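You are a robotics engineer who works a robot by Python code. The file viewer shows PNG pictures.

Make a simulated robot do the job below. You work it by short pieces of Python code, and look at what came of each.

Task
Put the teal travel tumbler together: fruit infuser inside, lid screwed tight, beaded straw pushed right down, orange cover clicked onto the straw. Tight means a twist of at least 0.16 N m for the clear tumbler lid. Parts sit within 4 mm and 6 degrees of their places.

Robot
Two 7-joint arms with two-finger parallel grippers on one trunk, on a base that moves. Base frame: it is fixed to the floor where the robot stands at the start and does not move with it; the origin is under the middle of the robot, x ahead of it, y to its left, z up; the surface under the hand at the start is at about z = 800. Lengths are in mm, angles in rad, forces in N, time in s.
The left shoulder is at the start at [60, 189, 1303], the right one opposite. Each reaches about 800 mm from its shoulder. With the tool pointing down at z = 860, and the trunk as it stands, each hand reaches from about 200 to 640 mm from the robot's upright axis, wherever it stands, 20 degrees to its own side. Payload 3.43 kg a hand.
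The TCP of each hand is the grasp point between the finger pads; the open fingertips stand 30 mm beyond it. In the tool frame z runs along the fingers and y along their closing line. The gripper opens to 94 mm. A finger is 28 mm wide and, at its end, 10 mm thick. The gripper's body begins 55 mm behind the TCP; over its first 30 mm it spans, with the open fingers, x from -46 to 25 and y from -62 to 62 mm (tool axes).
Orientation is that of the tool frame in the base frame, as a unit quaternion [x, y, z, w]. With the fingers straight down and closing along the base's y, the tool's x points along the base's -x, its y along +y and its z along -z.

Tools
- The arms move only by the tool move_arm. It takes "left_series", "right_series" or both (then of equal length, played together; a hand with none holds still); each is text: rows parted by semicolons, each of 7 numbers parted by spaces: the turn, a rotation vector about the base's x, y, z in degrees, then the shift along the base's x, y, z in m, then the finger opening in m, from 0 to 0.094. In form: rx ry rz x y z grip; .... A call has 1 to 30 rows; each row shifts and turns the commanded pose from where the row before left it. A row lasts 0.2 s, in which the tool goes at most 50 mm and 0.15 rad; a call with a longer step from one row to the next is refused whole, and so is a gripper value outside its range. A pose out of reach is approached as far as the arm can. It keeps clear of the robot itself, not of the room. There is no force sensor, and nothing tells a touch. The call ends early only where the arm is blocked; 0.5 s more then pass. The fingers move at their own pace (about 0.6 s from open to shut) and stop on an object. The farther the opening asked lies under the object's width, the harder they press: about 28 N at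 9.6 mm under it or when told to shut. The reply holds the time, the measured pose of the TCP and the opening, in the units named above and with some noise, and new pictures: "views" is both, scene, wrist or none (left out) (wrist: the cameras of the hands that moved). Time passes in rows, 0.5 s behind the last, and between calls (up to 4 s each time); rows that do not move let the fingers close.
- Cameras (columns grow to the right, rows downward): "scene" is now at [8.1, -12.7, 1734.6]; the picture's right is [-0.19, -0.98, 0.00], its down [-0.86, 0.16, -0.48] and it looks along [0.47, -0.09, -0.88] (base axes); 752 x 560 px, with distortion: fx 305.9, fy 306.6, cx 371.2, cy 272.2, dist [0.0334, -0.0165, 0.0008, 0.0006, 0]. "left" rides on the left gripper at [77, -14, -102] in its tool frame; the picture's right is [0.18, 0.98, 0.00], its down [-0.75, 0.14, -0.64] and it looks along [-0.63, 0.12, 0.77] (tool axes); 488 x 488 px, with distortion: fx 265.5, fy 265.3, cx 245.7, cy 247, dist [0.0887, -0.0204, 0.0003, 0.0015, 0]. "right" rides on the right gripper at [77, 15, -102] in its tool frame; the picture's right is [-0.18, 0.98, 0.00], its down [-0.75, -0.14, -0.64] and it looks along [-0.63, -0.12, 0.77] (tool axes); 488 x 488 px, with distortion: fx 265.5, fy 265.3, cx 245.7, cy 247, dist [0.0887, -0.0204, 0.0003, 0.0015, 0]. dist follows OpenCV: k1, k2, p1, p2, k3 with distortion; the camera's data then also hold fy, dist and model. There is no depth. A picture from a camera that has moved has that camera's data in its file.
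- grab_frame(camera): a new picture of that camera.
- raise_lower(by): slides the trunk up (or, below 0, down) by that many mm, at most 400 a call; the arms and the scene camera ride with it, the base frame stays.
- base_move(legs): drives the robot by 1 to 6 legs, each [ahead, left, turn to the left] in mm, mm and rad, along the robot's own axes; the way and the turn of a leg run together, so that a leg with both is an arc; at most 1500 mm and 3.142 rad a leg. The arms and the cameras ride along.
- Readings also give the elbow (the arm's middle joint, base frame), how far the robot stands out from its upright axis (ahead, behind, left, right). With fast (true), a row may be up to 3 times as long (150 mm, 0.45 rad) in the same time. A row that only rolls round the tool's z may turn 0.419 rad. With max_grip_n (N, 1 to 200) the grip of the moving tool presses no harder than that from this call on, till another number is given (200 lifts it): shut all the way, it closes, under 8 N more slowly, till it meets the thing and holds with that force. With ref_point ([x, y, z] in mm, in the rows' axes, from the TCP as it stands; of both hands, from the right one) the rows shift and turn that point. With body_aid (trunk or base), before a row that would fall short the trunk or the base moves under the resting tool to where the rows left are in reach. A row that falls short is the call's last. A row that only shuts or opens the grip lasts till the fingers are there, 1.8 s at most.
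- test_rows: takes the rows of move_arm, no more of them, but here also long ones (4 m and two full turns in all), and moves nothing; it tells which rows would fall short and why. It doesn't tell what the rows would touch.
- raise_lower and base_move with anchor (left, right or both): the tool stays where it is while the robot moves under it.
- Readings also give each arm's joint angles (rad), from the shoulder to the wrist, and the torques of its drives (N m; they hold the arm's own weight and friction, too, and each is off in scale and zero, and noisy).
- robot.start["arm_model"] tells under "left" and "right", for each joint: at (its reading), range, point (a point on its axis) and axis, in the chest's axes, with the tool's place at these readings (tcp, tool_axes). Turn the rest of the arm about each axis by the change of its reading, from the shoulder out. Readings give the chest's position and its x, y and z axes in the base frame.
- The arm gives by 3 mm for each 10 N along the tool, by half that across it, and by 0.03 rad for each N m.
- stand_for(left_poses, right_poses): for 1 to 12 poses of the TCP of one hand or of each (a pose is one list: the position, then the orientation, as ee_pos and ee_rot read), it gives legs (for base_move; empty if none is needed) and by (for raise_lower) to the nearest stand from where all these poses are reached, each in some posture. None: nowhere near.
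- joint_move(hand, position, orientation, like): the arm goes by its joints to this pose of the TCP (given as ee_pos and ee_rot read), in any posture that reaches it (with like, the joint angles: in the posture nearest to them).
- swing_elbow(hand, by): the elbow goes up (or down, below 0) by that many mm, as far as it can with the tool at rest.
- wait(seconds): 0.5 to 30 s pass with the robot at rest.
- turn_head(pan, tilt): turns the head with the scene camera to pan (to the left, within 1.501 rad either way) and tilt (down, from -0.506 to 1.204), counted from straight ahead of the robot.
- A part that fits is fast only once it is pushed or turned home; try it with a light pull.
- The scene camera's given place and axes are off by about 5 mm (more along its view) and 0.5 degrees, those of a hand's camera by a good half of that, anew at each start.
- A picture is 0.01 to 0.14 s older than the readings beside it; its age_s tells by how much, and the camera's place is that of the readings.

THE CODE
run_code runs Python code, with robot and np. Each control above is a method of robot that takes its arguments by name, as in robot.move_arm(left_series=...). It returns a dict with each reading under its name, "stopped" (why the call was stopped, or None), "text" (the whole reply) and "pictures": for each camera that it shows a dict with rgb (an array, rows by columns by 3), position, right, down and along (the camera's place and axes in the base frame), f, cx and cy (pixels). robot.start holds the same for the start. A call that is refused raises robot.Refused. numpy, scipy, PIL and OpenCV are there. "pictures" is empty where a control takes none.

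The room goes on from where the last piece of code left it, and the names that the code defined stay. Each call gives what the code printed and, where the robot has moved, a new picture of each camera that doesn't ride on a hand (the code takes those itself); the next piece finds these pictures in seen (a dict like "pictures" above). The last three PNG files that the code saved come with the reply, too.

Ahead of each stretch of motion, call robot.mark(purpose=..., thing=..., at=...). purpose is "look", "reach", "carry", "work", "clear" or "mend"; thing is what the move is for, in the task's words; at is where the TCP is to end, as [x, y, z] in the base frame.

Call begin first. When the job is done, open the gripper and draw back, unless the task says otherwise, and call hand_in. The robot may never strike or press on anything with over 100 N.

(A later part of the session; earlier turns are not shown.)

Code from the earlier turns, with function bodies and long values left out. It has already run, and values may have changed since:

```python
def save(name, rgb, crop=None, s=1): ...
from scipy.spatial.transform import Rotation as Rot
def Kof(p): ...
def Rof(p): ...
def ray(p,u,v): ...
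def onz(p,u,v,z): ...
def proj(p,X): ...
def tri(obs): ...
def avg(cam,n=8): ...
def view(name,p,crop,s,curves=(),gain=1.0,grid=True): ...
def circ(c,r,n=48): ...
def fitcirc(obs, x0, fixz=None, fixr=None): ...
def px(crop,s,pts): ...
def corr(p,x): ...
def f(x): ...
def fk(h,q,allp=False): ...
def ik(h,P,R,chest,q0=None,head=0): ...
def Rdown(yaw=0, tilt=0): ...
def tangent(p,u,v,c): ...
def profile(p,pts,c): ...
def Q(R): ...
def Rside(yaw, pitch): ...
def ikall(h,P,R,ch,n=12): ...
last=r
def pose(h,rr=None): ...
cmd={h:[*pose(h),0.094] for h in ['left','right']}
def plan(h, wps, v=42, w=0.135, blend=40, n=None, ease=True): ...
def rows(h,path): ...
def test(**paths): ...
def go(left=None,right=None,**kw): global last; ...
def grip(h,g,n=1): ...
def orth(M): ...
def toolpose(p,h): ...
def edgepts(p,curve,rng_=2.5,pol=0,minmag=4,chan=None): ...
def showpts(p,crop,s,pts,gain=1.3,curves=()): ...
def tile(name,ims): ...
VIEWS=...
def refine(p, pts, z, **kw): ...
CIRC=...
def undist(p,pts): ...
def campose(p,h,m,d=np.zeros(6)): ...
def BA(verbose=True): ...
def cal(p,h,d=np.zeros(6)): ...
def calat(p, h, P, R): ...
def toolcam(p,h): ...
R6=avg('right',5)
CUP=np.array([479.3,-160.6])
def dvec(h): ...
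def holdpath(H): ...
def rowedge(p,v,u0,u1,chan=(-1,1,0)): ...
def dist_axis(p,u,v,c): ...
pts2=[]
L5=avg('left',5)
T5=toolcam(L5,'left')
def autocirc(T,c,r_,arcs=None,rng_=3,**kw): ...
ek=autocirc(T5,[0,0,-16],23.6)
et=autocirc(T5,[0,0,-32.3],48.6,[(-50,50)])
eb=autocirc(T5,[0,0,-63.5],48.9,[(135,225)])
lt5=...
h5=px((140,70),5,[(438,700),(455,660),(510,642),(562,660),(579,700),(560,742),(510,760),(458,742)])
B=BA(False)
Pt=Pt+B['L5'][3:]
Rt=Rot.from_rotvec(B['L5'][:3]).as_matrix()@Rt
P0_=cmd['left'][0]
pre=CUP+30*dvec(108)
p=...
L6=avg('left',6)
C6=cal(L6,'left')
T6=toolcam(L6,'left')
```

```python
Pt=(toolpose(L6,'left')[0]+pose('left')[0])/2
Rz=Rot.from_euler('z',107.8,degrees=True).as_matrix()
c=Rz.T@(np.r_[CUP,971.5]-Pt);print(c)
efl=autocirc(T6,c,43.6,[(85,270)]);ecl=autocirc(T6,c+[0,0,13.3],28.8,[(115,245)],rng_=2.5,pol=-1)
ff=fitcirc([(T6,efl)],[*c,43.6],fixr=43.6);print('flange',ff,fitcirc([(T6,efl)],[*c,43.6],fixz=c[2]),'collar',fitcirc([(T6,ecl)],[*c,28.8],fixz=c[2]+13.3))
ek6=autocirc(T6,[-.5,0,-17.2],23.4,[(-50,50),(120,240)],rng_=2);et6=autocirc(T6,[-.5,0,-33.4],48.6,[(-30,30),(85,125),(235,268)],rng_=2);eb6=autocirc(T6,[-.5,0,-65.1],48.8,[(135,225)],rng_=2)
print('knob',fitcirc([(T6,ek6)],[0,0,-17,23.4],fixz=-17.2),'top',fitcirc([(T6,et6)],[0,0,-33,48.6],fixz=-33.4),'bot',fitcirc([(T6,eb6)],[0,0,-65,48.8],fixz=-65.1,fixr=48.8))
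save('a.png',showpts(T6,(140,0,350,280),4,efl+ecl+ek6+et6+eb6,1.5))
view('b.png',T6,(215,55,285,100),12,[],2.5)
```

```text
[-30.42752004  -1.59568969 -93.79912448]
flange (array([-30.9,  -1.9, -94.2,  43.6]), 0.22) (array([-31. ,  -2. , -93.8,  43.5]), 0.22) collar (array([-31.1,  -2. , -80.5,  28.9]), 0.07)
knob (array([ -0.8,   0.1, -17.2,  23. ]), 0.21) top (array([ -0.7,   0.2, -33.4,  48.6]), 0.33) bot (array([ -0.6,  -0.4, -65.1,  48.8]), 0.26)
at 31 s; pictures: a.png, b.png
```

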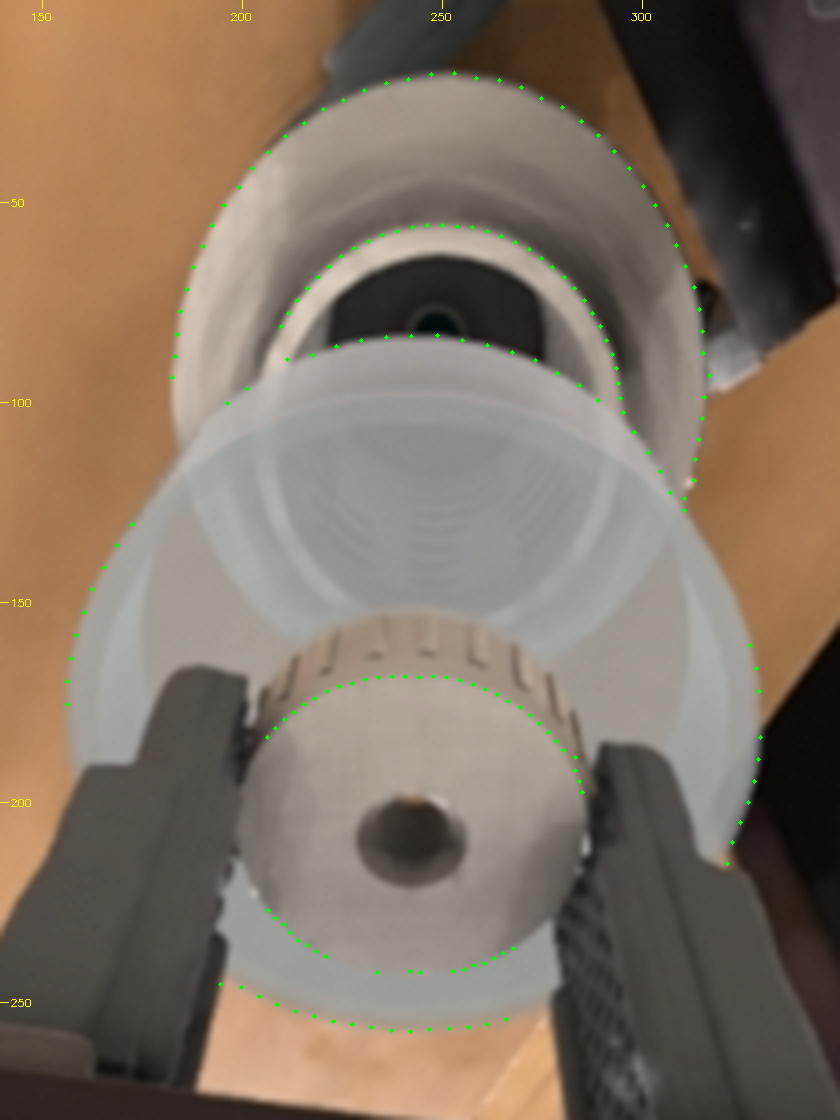

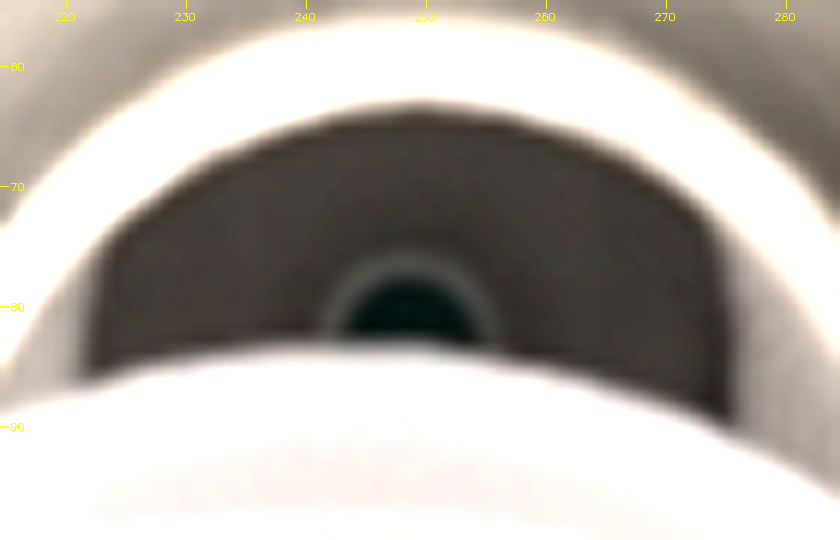

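```python
tgt=cmd['left'][0]+np.array([10.8,-28.0,-22.5])
go(left=plan('left',[(tgt+[0,0,16],None,None),(tgt,None,None)],v=14,blend=8))
L7=avg('left',8);T7=toolcam(L7,'left')
Pt=(toolpose(L7,'left')[0]+pose('left')[0])/2;print(Pt)
zz=971.3-Pt[2]
def enh(p,lo,hi):
    q=dict(p);q['rgb']=np.clip((p['rgb'].astype(float)-lo)*255/(hi-lo),0,255).astype(np.uint8);return q
view('a.png',enh(T7,80,135),(145,70,345,270),5,[circ([-.7,0,zz],43.6,72),circ([-.7,0,zz+13.3],28.8)],1)
```

```text
t 32.6 rows 5 stopped None chest [187.7, -23.0, 1308.3]
left [ 481.  -161.3 1041.9] err [-1.8 -1.2  0.4] rot err [ 0.23  0.12 -0.18] gap 46.7 
 q [-0.951, 0.651, 0.442, 1.6, 0.0, 0.45, 2.829] tq [0.02, -15.95, -8.04, -3.39, -0.08, -0.13, 0.09]
[ 481.79541282 -160.4932163  1041.02267999]
at 33 s; pictures: scene, a.png
```

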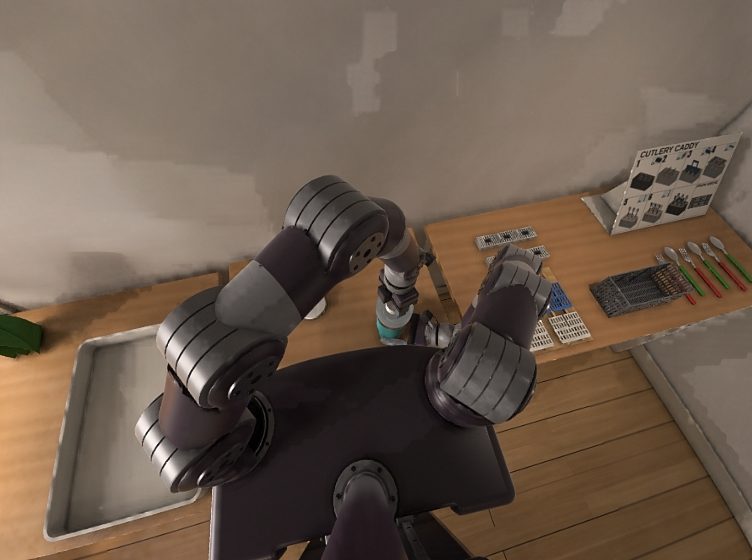

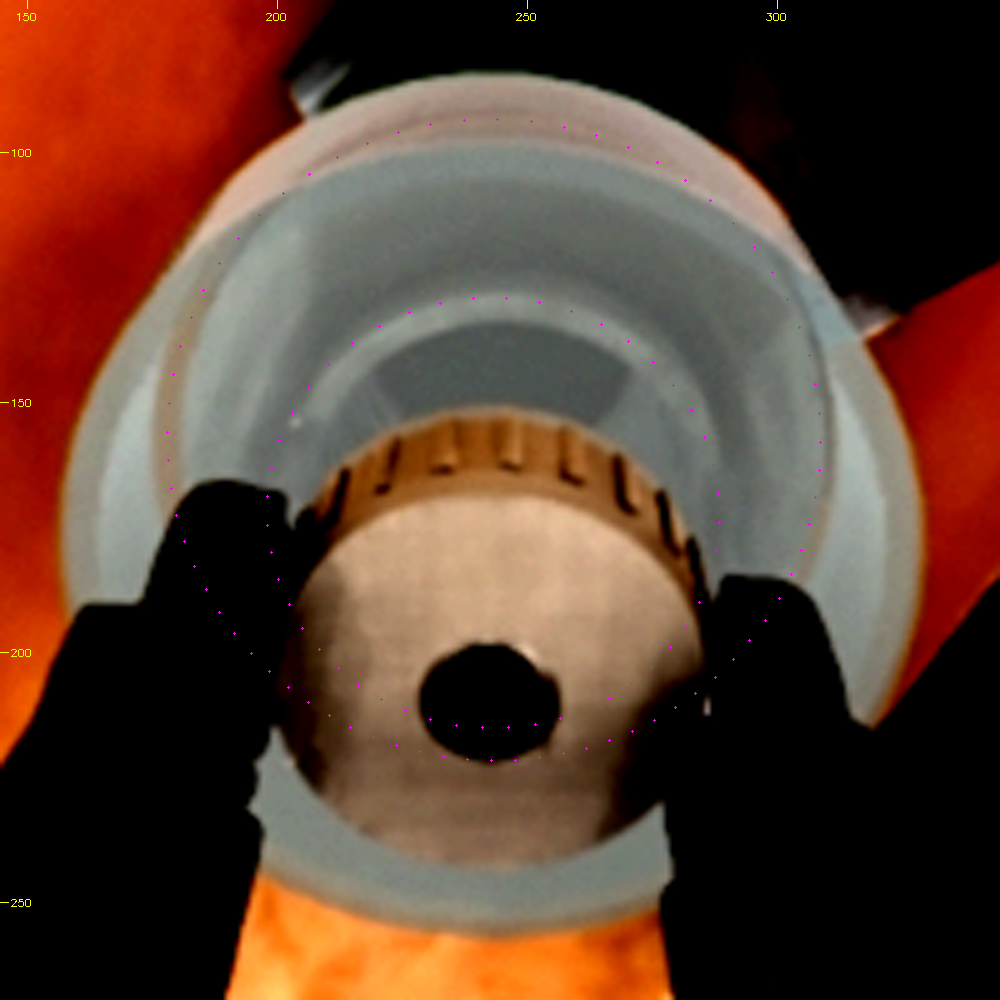

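```python
c=np.array([-1.3,1.4,zz])
e1=autocirc(T7,c,43.6,[(235,280)],rng_=1.5,minmag=1,chan=(-1,0,1));e2=autocirc(T7,c+[0,0,13.3],28.8,[(115,245)],rng_=1.5,pol=-1,minmag=1)
e3=autocirc(T7,c,43.6,[(85,115)],rng_=1.5,minmag=1,pol=-1)
print(fitcirc([(T7,e1+e3)],[*c,43.6],fixz=zz,fixr=43.6),fitcirc([(T7,e2)],[*c,28.8],fixz=zz+13.3,fixr=28.8))
save('a.png',showpts(enh(T7,80,135),(145,70,345,220),5,e1+e2+e3,1))
```

```text
(array([ -0.9,   1.3, -69.7,  43.6]), 0.33) (array([ -1.6,   1.1, -56.4,  28.8]), 0.23)
at 33 s; pictures: a.png
```

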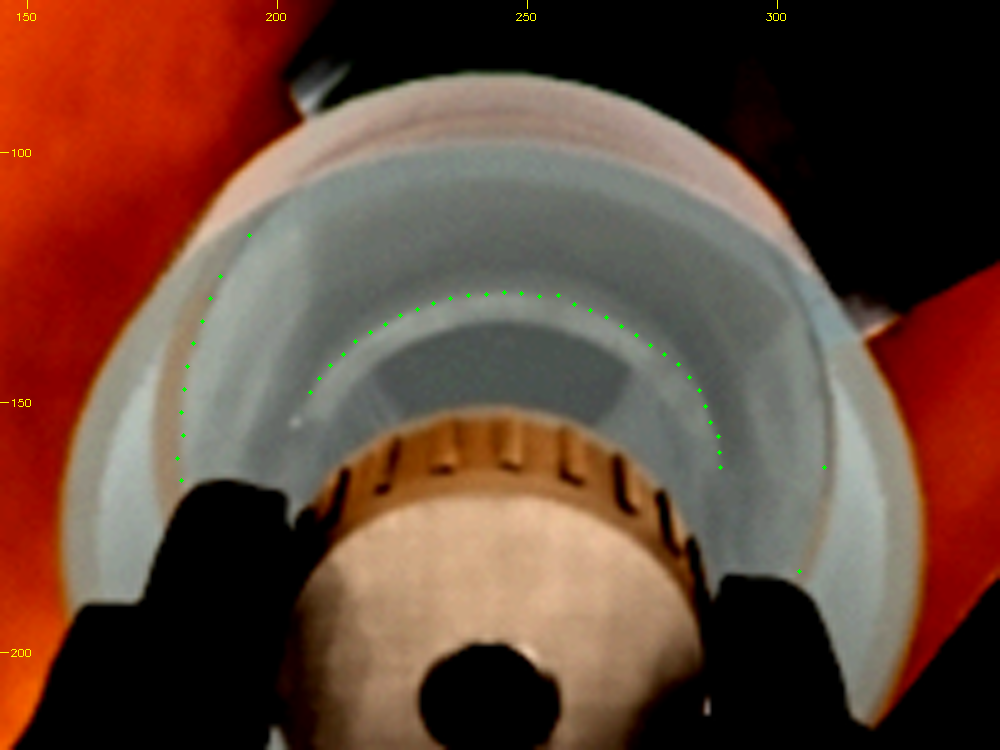

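```python
tgt=cmd['left'][0]+np.array([-1.4,-0.7,0]);R0_=cmd['left'][1]
go(left=[(tgt+[0,0,-z],R0_,0.036) for z in [1,5,9,12.5,15.5]])
L8=avg('left',6);T8=toolcam(L8,'left')
Pt=(toolpose(L8,'left')[0]+pose('left')[0])/2;print(Pt,cmd['left'][0])
def lidstate(T,zz):
    e2=autocirc(T,[-.7,0,zz],28.8,[(115,245)],rng_=3,pol=-1,minmag=1)
    ek=autocirc(T,[-.5,0,-17.2],23.4,[(-50,50),(120,240)],rng_=2.5)
    eb=autocirc(T,[-.5,0,-65.1],48.8,[(135,225)],rng_=2.5)
    print('collar',fitcirc([(T,e2)],[0,0,zz,28.8],fixz=zz,fixr=28.8),'knob',fitcirc([(T,ek)],[0,0,-17,23.4],fixz=-17.2),'bot',fitcirc([(T,eb)],[0,0,-65,48.8],fixz=-65.1,fixr=48.8))
    return e2+ek+eb
ee=lidstate(T8,984.6-Pt[2])
save('a.png',showpts(enh(T8,50,150),(145,70,345,270),5,ee,1))
```

```text
t 33.9 rows 5 stopped None chest [188.1, -23.3, 1308.9]
left [ 480.7 -161.4 1034.3] err [-0.7 -0.6  8.3] rot err [ 1.1   0.34 -0.18] gap 46.7 
 q [-0.958, 0.688, 0.438, 1.571, -0.01, 0.466, 2.845] tq [0.05, -7.96, -3.79, -1.25, 0.12, -0.87, 0.03]
[ 481.2951721  -161.60338794 1033.56217494] [ 481.42949017 -160.76830451 1026.        ]
collar (array([ -0.4,  -0.1, -49. ,  28.8]), 0.59) knob (array([ -1. ,   0. , -17.2,  23.3]), 0.19) bot (array([  0.6,   0.1, -65.1,  48.8]), 0.13)
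at 34 s; pictures: scene, a.png
```

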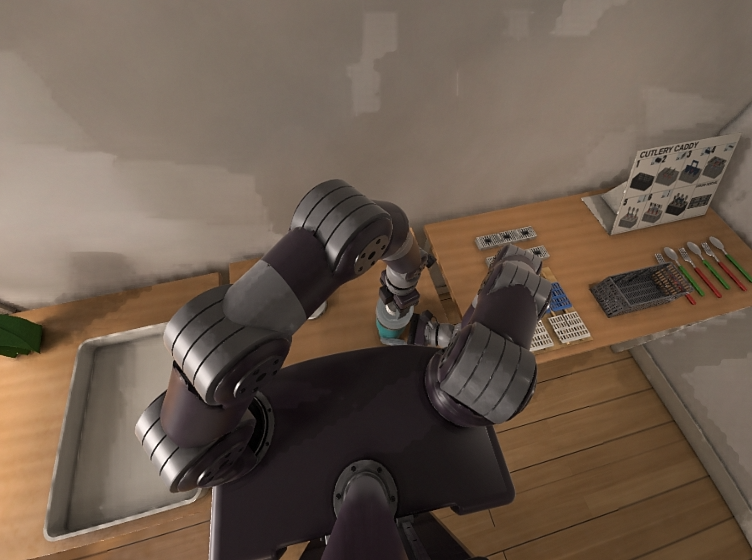

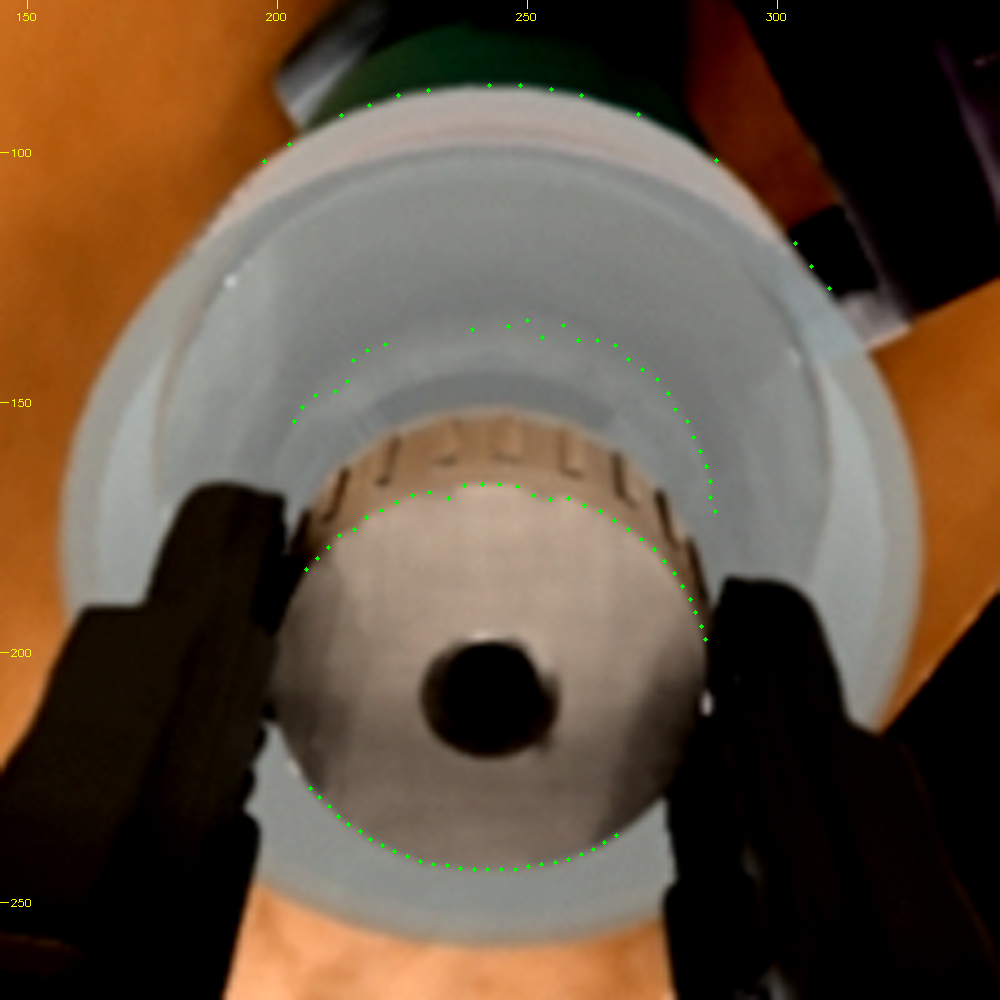

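```python
def jac(h,q):
    P,R=fk(h,q);J=np.zeros((6,7))
    for i in range(7):
        q2=np.array(q,float);q2[i]+=1e-5;P2,R2_=fk(h,q2);J[:3,i]=(P2-P)/1e-5/1000;J[3:,i]=Rot.from_matrix(R2_@R.T).as_rotvec()/1e-5
    return J
def wrench(h,tq0,rr=None):
    rr=rr or last;J=jac(h,rr[h+'_joint angles']);dt=np.array(rr[h+'_joint torques'])-tq0
    w=1/np.array([.3,.5,.3,.25,.08,.08,.05]);return np.linalg.lstsq(J.T*w[:,None],-dt*w,rcond=None)[0].round(2)
tq0=np.array([0.02,-15.95,-8.04,-3.39,-0.03,-0.08,0.04])
print(wrench('left',tq0))
S5=avg('scene',8)
view('b.png',cal(S5,'scene'),(365,295,425,350),14,[circ([*CUP,969],48.8)],1.5)
L8=avg('left',16);T8=toolcam(L8,'left')
view('a.png',enh(T8,85,140),(145,70,345,270),5,[],1)
print(fitcirc([(T8,autocirc(T8,[-.5,0,-33.4],48.6,[(-30,30),(85,125),(235,268)],rng_=3))],[0,0,-33,48.6],fixz=-33.4))
```

```text
[-7.800e-01  9.300e-01  1.942e+01  5.700e-01 -4.000e-02  1.000e-02]
(array([  0.8,   0.2, -33.4,  48.9]), 0.37)
at 34 s; pictures: b.png, a.png
```

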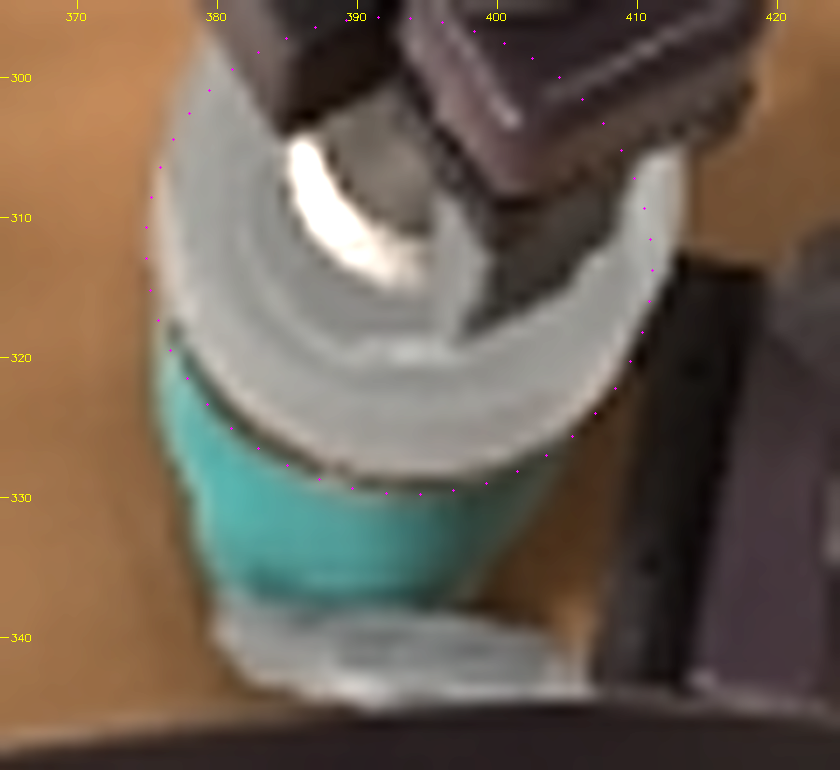

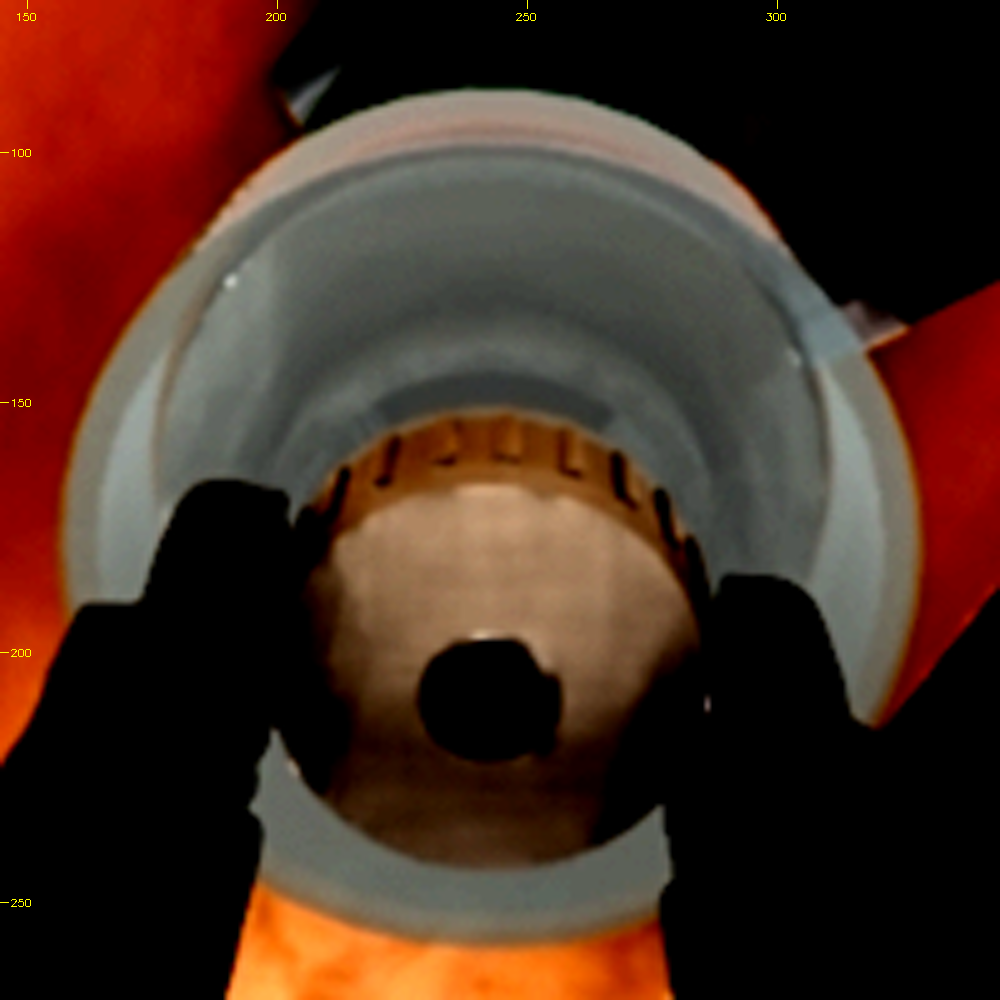

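```python
a=view(None,enh(T7,70,150),(205,75,285,160),7,[],1);b=view(None,enh(T8,70,150),(205,75,285,160),7,[],1)
tile('a.png',[a,b])
a=view(None,enh(T7,70,150),(150,120,200,190),8,[],1);b=view(None,enh(T8,70,150),(150,120,200,190),8,[],1);c_=view(None,enh(T8,70,150),(290,120,340,190),8,[],1)
tile('b.png',[a,b,c_])
for T in (T7,T8):
    pr=T['rgb'][80:155,238:250].astype(float).mean(1)
    print([(80+i,int(x[0]),int(x[2])) for i,x in enumerate(pr)])
view('c.png',R6,(160,95,325,190),6,[],2)
```

```text
[(80, 51, 53), (81, 51, 53), (82, 52, 53), (83, 63, 63), (84, 90, 88), (85, 111, 106), (86, 116, 109), (87, 116, 108), (88, 116, 108), (89, 115, 107), (90, 114, 107), (91, 112, 105), (92, 111, 103), (93, 113, 104), (94, 113, 104), (95, 112, 104), (96, 111, 104), (97, 112, 106), (98, 112, 108), (99, 110, 108), (100, 108, 108), (101, 107, 108), (102, 107, 108), (103, 107, 108), (104, 107, 107), (105, 106, 106), (106, 105, 104), (107, 104, 103), (108, 103, 103), (109, 103, 103), (110, 103, 103), (111, 103, 102), (112, 102, 102), (113, 101, 101), (114, 101, 101), (115, 101, 101), (116, 101, 100), (117, 100, 100), (118, 100, 100), (119, 100, 100), (120, 100, 100), (121, 100, 99), (122, 99, 99), (123, 99, 99), (124, 100, 100), (125, 101, 101), (126, 101, 101), (127, 103, 102), (128, 106, 105), (129, 109, 108), (130, 110, 109), (131, 109, 109), (132, 108, 107), (133, 106, 106), (134, 101, 101), (135, 97, 98), (136, 97, 97), (137, 97, 97), (138, 97, 97), (139, 96, 97), (140, 96, 97), (141, 96, 97), (142, 96, 97), (143, 96, 97), (144, 96, 97), (145, 96, 97), (146, 96, 97), (147, 96, 97), (148, 96, 97), (149, 97, 96), (150, 99, 96), (151, 106, 98), (152, 111, 98), (153, 112, 93), (154, 110, 86)]
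[(80, 46, 53), (81, 46, 52), (82, 46, 53), (83, 47, 53), (84, 47, 53), (85, 48, 54), (86, 60, 63), (87, 88, 87), (88, 112, 109), (89, 119, 114), (90, 118, 113), (91, 119, 113), (92, 120, 113), (93, 120, 112), (94, 120, 110), (95, 117, 108), (96, 116, 107), (97, 116, 110), (98, 115, 110), (99, 109, 106), (100, 106, 104), (101, 107, 106), (102, 108, 108), (103, 108, 108), (104, 107, 107), (105, 106, 106), (106, 105, 104), (107, 105, 104), (108, 105, 104), (109, 105, 104), (110, 104, 103), (111, 105, 104), (112, 105, 104), (113, 105, 104), (114, 104, 103), (115, 104, 103), (116, 104, 103), (117, 103, 103), (118, 103, 102), (119, 103, 102), (120, 102, 102), (121, 102, 101), (122, 101, 100), (123, 101, 100), (124, 100, 100), (125, 100, 99), (126, 99, 99), (127, 99, 99), (128, 98, 98), (129, 98, 98), (130, 98, 98), (131, 98, 98), (132, 99, 98), (133, 99, 99), (134, 100, 100), (135, 101, 100), (136, 102, 101), (137, 103, 102), (138, 104, 103), (139, 105, 104), (140, 104, 104), (141, 103, 103), (142, 102, 102), (143, 101, 101), (144, 99, 99), (145, 96, 97), (146, 96, 96), (147, 96, 96), (148, 96, 96), (149, 97, 95), (150, 99, 95), (151, 104, 96), (152, 109, 95), (153, 109, 89), (154, 107, 83)]
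at 34 s; pictures: a.png, b.png, c.png
```

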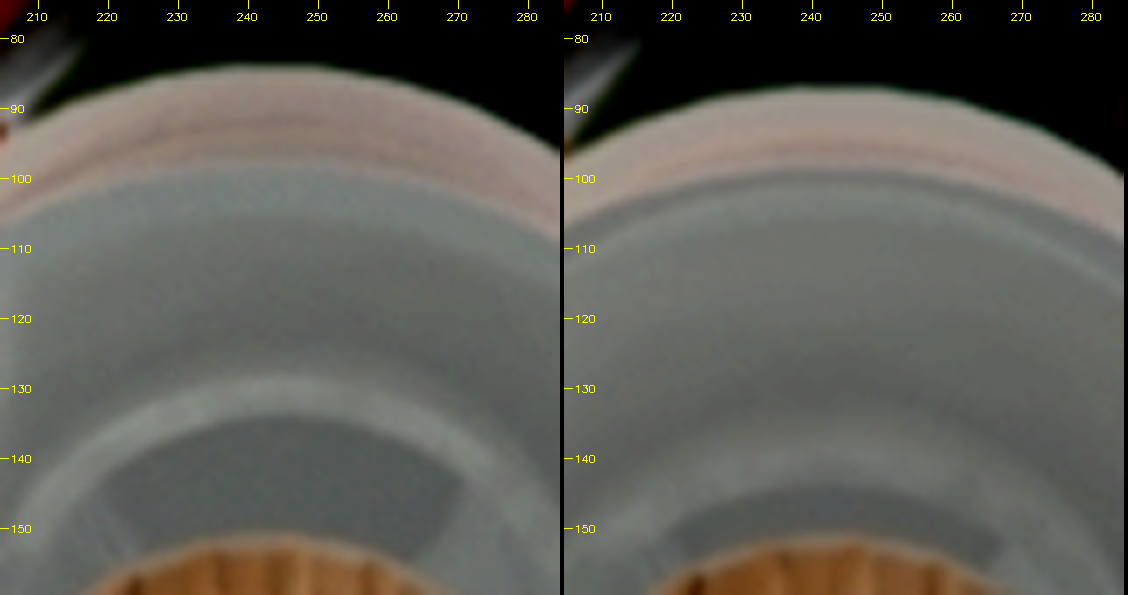

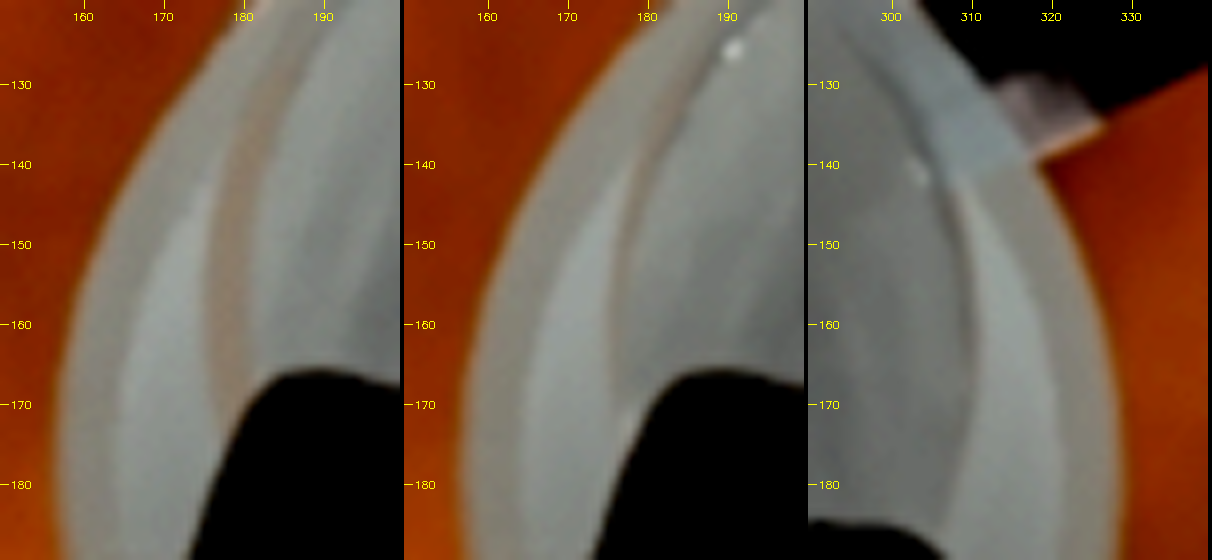

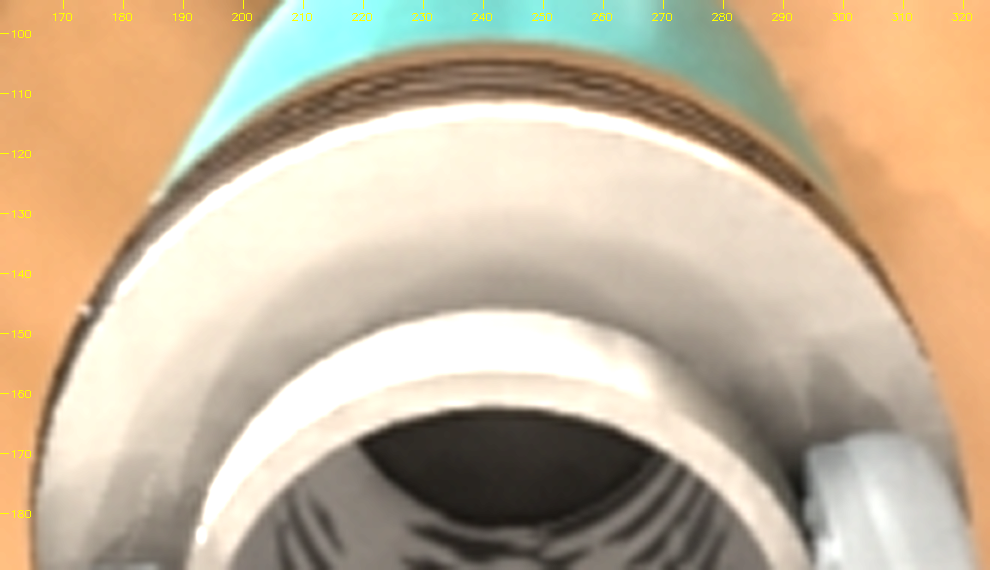

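```python
print('L7 flange near',onz(T7,244,92.5,-69.7),'collar in',onz(T7,244,133.7,-56.4),'lid out',onz(T7,244,83.8,-65.1),'lid in',onz(T7,244,91.5,-65.1))
print('L8 flange near',onz(T8,244,101,-61.7),'collar in',onz(T8,244,144.3,-48.8),'lid out',onz(T8,244,86.8,-66.5),'lid in',onz(T8,244,94.6,-66.5))
for T,z in [(T7,-56.4),(T8,-49)]:
    ee=autocirc(T,[-1 if T is T7 else 1.5,0,z],25.2,[(145,215)],rng_=3,pol=1,minmag=1);print(len(ee),fitcirc([(T,ee)],[0,0,z,25.2],fixz=z,fixr=25.2))
R11=avg('right',4);pts3=[]
for v in [130,150,170,190,210]:
    u=int(np.interp(v,[110,225],[0,125]));a=rowedge(R11,v,max(0,u-15),u+15,(1,0,0));pts3.append((a,v))
for v in [10,50,90,130]: pts3.append((rowedge(R11,v,335,390,(1,0,0)),v))
print((np.array(pts3)-np.array(pts2))[:,0].round(1), last['right_ee_pos'],last['right_finger_gap'])
print(toolpose(L8,'left')[0],Rot.from_matrix(toolpose(L8,'left')[1]@cmd['left'][1].T).as_rotvec(degrees=True))
print(toolpose(L7,'left')[0],Rot.from_matrix(toolpose(L7,'left')[1]@cmd['left'][1].T).as_rotvec(degrees=True))
```

```text
L7 flange near [-44.02082896  -7.68655505 -69.7       ] collar in [-26.72124706  -4.32137894 -56.4       ] lid out [-48.74025448  -8.53988453 -65.1       ] lid in [-45.31094965  -7.89305524 -65.1       ]
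L8 flange near [-41.60165835  -7.16651961 -61.7       ] collar in [-23.53945554  -3.66248993 -48.8       ] lid out [-47.18572487  -8.25785118 -66.5       ] lid in [-43.63262654  -7.58776649 -66.5       ]
17 (array([ -2. ,   0.9, -56.4,  25.2]), 0.1)
15 (array([  1.1,   0. , -49. ,  25.2]), 0.13)
[ 5.8  5.1  4.7  4.1  3.7 -3.4 -2.8 -2.1 -1.7] [473.2, -171.9, 842.2] 73.5
[ 481.89034421 -161.80677588 1032.82434988] [ 1.12715035  0.38017929 -0.30356909]
[ 482.59082564 -159.6864326  1040.14535997] [ 0.23284457  0.09928145 -0.14611608]
at 34 s; pictures: none, as the robot has not moved
```

```python
robot.mark(purpose="mend",thing="clear tumbler lid",at=[481,-159.5,1035])
P0_=cmd['left'][0].copy();R0_=cmd['left'][1]
go(left=[(P0_+[0,0,6],R0_,0.036),(P0_+[-0.4,1.3,8.5],R0_,0.036)])
print(wrench('left',tq0))
def lidlook(name='a.png'):
    Lx=avg('left',10);T=toolcam(Lx,'left');Pt=(toolpose(Lx,'left')[0]+pose('left')[0])/2;z=984.6-Pt[2];print('tcp',Pt.round(1))
    ee=autocirc(T,[0,0,z],25.2,[(150,210)],rng_=4,pol=1,minmag=1)
    if len(ee)>4: print('collar in',len(ee),fitcirc([(T,ee)],[0,0,z,25.2],fixz=z,fixr=25.2))
    ek=autocirc(T,[-.5,0,-17.2],23.4,[(-50,50),(120,240)],rng_=2.5)
    eb=autocirc(T,[0,0,-65.1],48.8,[(135,225)],rng_=3);et=autocirc(T,[0,0,-33.4],48.6,[(-30,30)],rng_=3)
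    print('knob',fitcirc([(T,ek)],[0,0,-17,23.4],fixz=-17.2),'bot',fitcirc([(T,eb)],[0,0,-65,48.8],fixz=-65.1,fixr=48.8),'far top',fitcirc([(T,et)],[0,0,-33,48.6],fixz=-33.4,fixr=48.6))
    save(name,showpts(enh(T,70,150),(145,70,345,270),5,ee,1));return T
def cuplook():
    Rx=avg('right',3);q=[]
    for v in [130,150,170,190,210]:
        u=int(np.interp(v,[110,225],[0,125]));q.append(rowedge(Rx,v,max(0,u-15),u+15,(1,0,0)))
    for v in [10,50,90,130]: q.append(rowedge(Rx,v,335,390,(1,0,0)))
    print('cup edges',(np.array(q)-np.array(pts2)[:,0]).round(1));return Rx
T9=lidlook();cuplook()
```

```text
t 34.7 rows 2 stopped None chest [187.1, -24.5, 1307.7]
left [ 479.6 -160.5 1035.1] err [-1.4 -1.   0.6] rot err [ 0.23  0.12 -0.27] gap 46.7 
 q [-0.955, 0.661, 0.45, 1.599, 0.0, 0.433, 2.833] tq [0.6, -15.53, -8.04, -3.13, 0.04, 0.03, -0.02]
[-1.19 -1.09  0.09  0.3  -0.55  0.06]
tcp [ 480.4 -159.9 1035.6]
collar in 15 (array([ -1. ,  -0.5, -51. ,  25.2]), 0.06)
knob (array([ -1.2,  -0. , -17.2,  23.3]), 0.14) bot (array([  0.7,  -0.1, -65.1,  48.8]), 0.17) far top (array([  1.1,   0.1, -33.4,  48.6]), 0.27)
cup edges [ 4.1  4.   3.7  3.5  3.2 -3.  -2.4 -2.1 -1.6]
at 35 s; pictures: scene, a.png
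```

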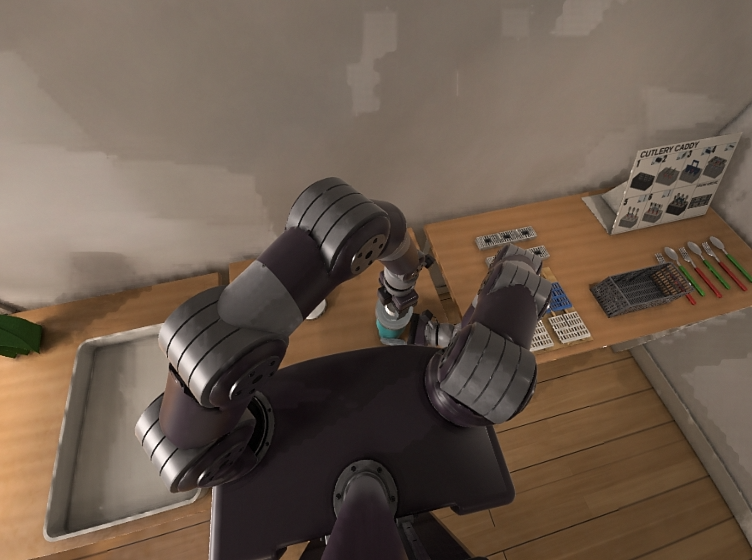

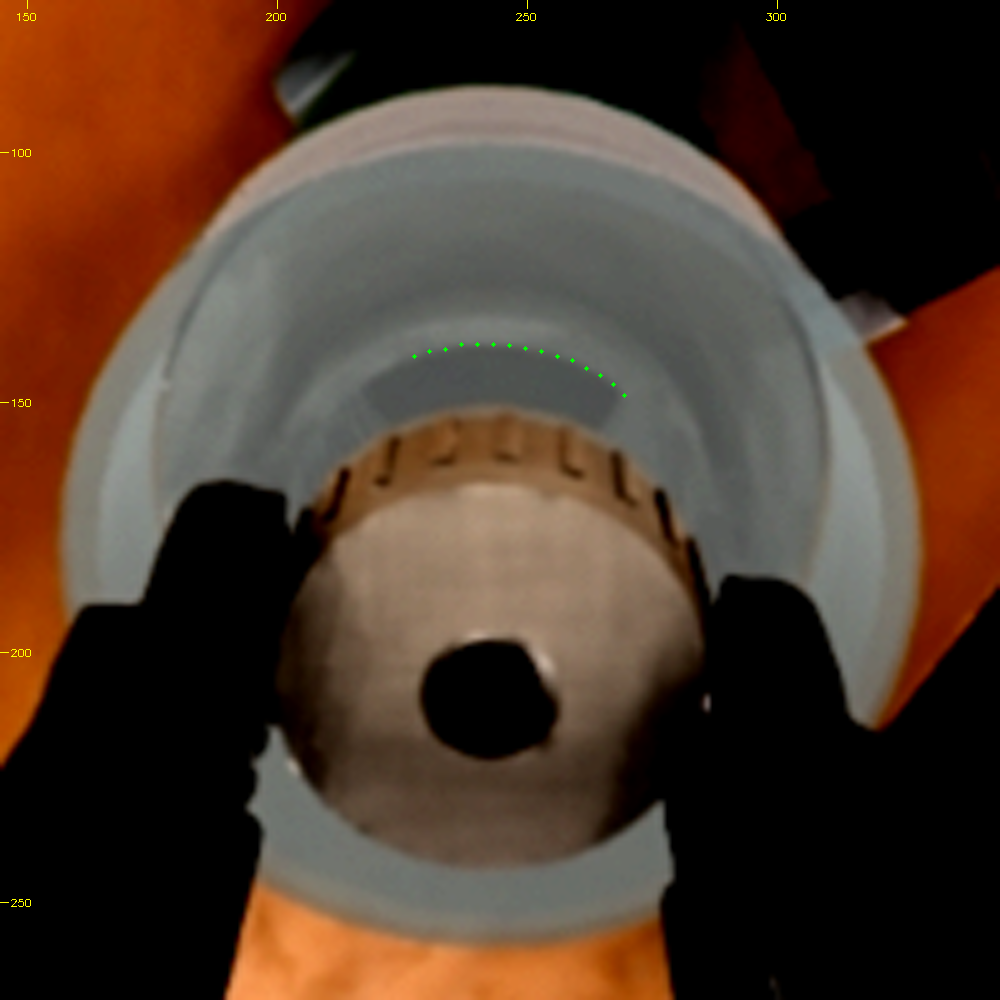

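```python
def about(h,Rw,pt_tool,shift=(0,0,0)):
    # turn by world rotation Rw about a point given in the tool frame, then shift
    P,R,g=cmd[h];c=P+R@np.array(pt_tool,float);R2_=Rw@R
    return (c+np.array(shift,float)-R2_@np.array(pt_tool,float),R2_,g)
LB=np.array([-0.7,-0.1,65.1])
ywd=Rz@np.array([0,1.,0])
Rw=Rot.from_rotvec(ywd*np.radians(2.0)).as_matrix()
sh=Rz@np.array([-0.2,-0.3,0])
robot.mark(purpose="carry",thing="clear tumbler lid",at=[481,-162,1028])
go(left=[about('left',Rw,LB,sh),about('left',Rw,LB,sh+[0,0,-2]),about('left',Rw,LB,sh+[0,0,-4])])
print(wrench('left',tq0))
T10=lidlook();cuplook()
```

```text
t 35.6 rows 3 stopped None chest [186.9, -24.5, 1308.0]
left [ 479.4 -158.1 1033.8] err [-1.3 -0.7  3.3] rot err [-0.31  0.09 -0.34] gap 46.7 
 q [-0.942, 0.639, 0.475, 1.628, 0.045, 0.361, 2.777] tq [0.55, -12.91, -6.94, -2.75, -0.07, -0.11, 0.07]
[-2.16  0.82  6.56 -0.21 -0.26 -0.02]
tcp [ 479.1 -157.4 1033.2]
collar in 11 (array([ -1.9,   0.1, -48.6,  25.2]), 0.09)
knob (array([ -1.2,   0. , -17.2,  23.3]), 0.12) bot (array([  0.5,  -0.2, -65.1,  48.8]), 0.19) far top (array([  0.8,  -0.1, -33.4,  48.6]), 0.28)
cup edges [ 3.8  3.4  3.4  3.3  3.1 -2.8 -2.4 -2.  -1.5]
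at 36 s; pictures: scene, a.png
```

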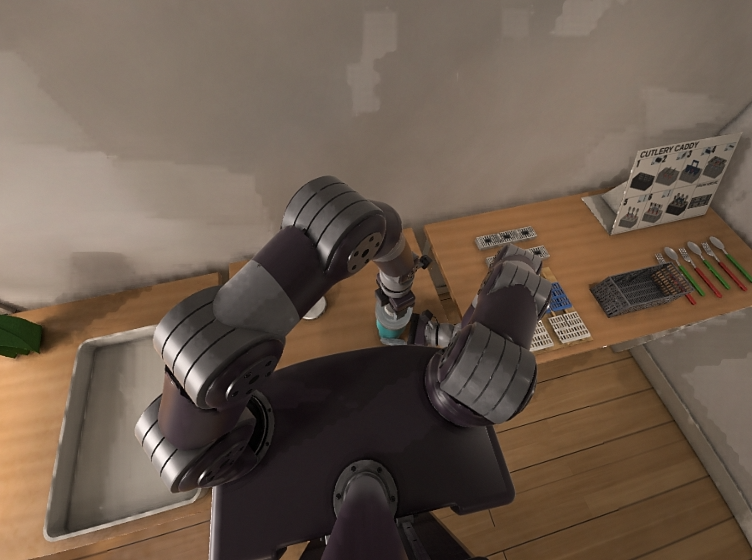

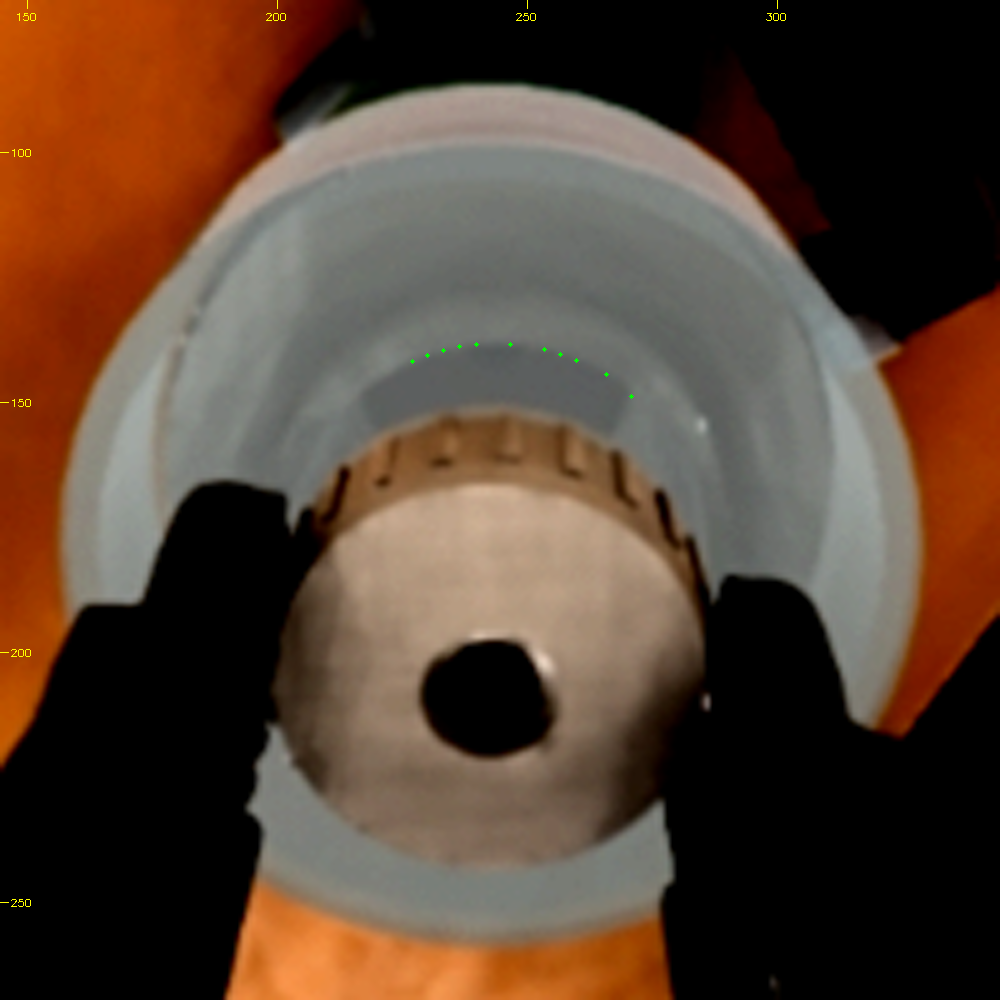

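```python
P0_=cmd['left'][0].copy();R0_=cmd['left'][1];s_=np.array([0.1,-1.1,0])
go(left=[(P0_+[0,0,4],R0_,0.036),(P0_+s_+[0,0,4],R0_,0.036),(P0_+s_+[0,0,2],R0_,0.036),(P0_+s_+[0,0,0],R0_,0.036),(P0_+s_+[0,0,-1],R0_,0.036)])
print(wrench('left',tq0))
T11=lidlook();cuplook()
```

```text
t 36.9 rows 5 stopped None chest [187.2, -24.6, 1307.9]
left [ 478.6 -157.7 1031.6] err [-2.2  0.8  2.1] rot err [-0.03 -0.11 -0.34] gap 46.7 
 q [-0.946, 0.646, 0.475, 1.621, 0.03, 0.363, 2.794] tq [0.45, -15.01, -7.92, -3.23, 0.07, -0.2, 0.01]
[-1.21 -0.39  1.91  0.41 -0.46  0.05]
tcp [ 479.8 -157.7 1031.5]
collar in 15 (array([ -1.2,   0.5, -46.9,  25.2]), 0.11)
knob (array([ -1.2,   0. , -17.2,  23.3]), 0.18) bot (array([  0.5,  -0.1, -65.1,  48.8]), 0.19) far top (array([  0.9,  -0.1, -33.4,  48.6]), 0.28)
cup edges [ 4.2  4.1  3.9  3.8  3.2 -2.8 -2.5 -2.1 -1.6]
at 37 s; pictures: scene, a.png
```

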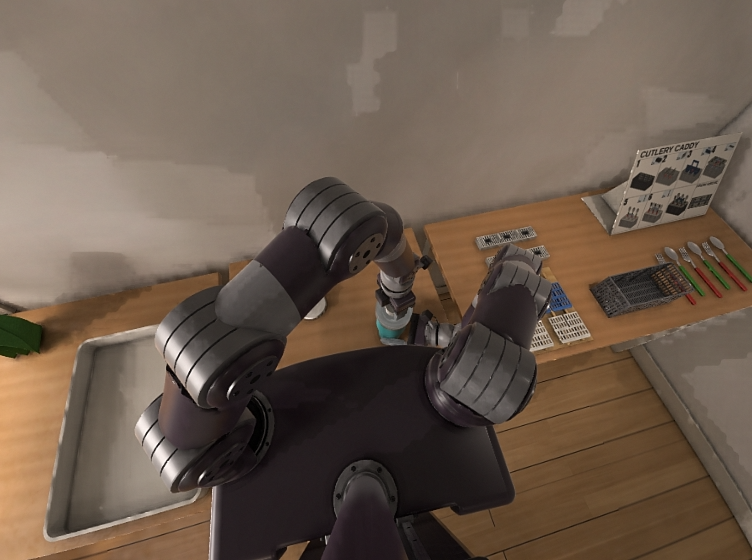

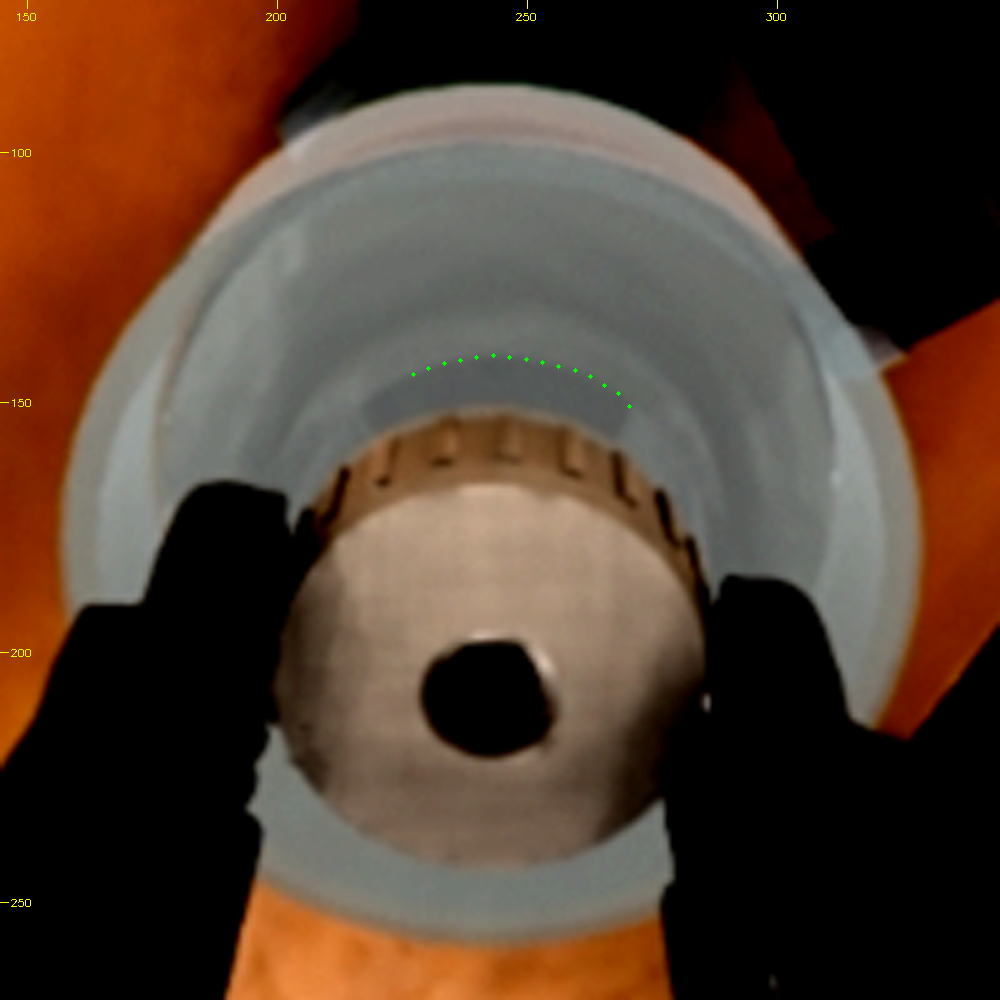

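```python
P0_=cmd['left'][0].copy();R0_=cmd['left'][1]
go(left=[(P0_+[0,0,-2],R0_,0.036),(P0_+[0,0,-4],R0_,0.036)])
print(wrench('left',tq0))
T12=lidlook();cuplook()
```

```text
t 37.6 rows 2 stopped None chest [187.1, -24.6, 1307.9]
left [ 479.3 -158.2 1027.7] err [-1.5  0.3  2.2] rot err [ 0.04 -0.02 -0.18] gap 46.7 
 q [-0.948, 0.66, 0.476, 1.613, 0.031, 0.358, 2.794] tq [0.51, -15.29, -8.92, -4.17, 0.05, -0.27, 0.01]
[-3.52  2.59  1.7  -0.19 -0.85  0.06]
tcp [ 480.5 -158.5 1027.3]
collar in 14 (array([ -1.6,  -0.3, -42.7,  25.2]), 0.15)
knob (array([ -1.2,   0. , -17.2,  23.3]), 0.16) bot (array([  0.5,  -0.1, -65.1,  48.8]), 0.19) far top (array([  0.8,  -0.1, -33.4,  48.6]), 0.29)
cup edges [ 5.9  5.6  5.   4.7  4.1 -1.1 -1.1 -0.7 -0.9]
at 38 s; pictures: scene, a.png
```

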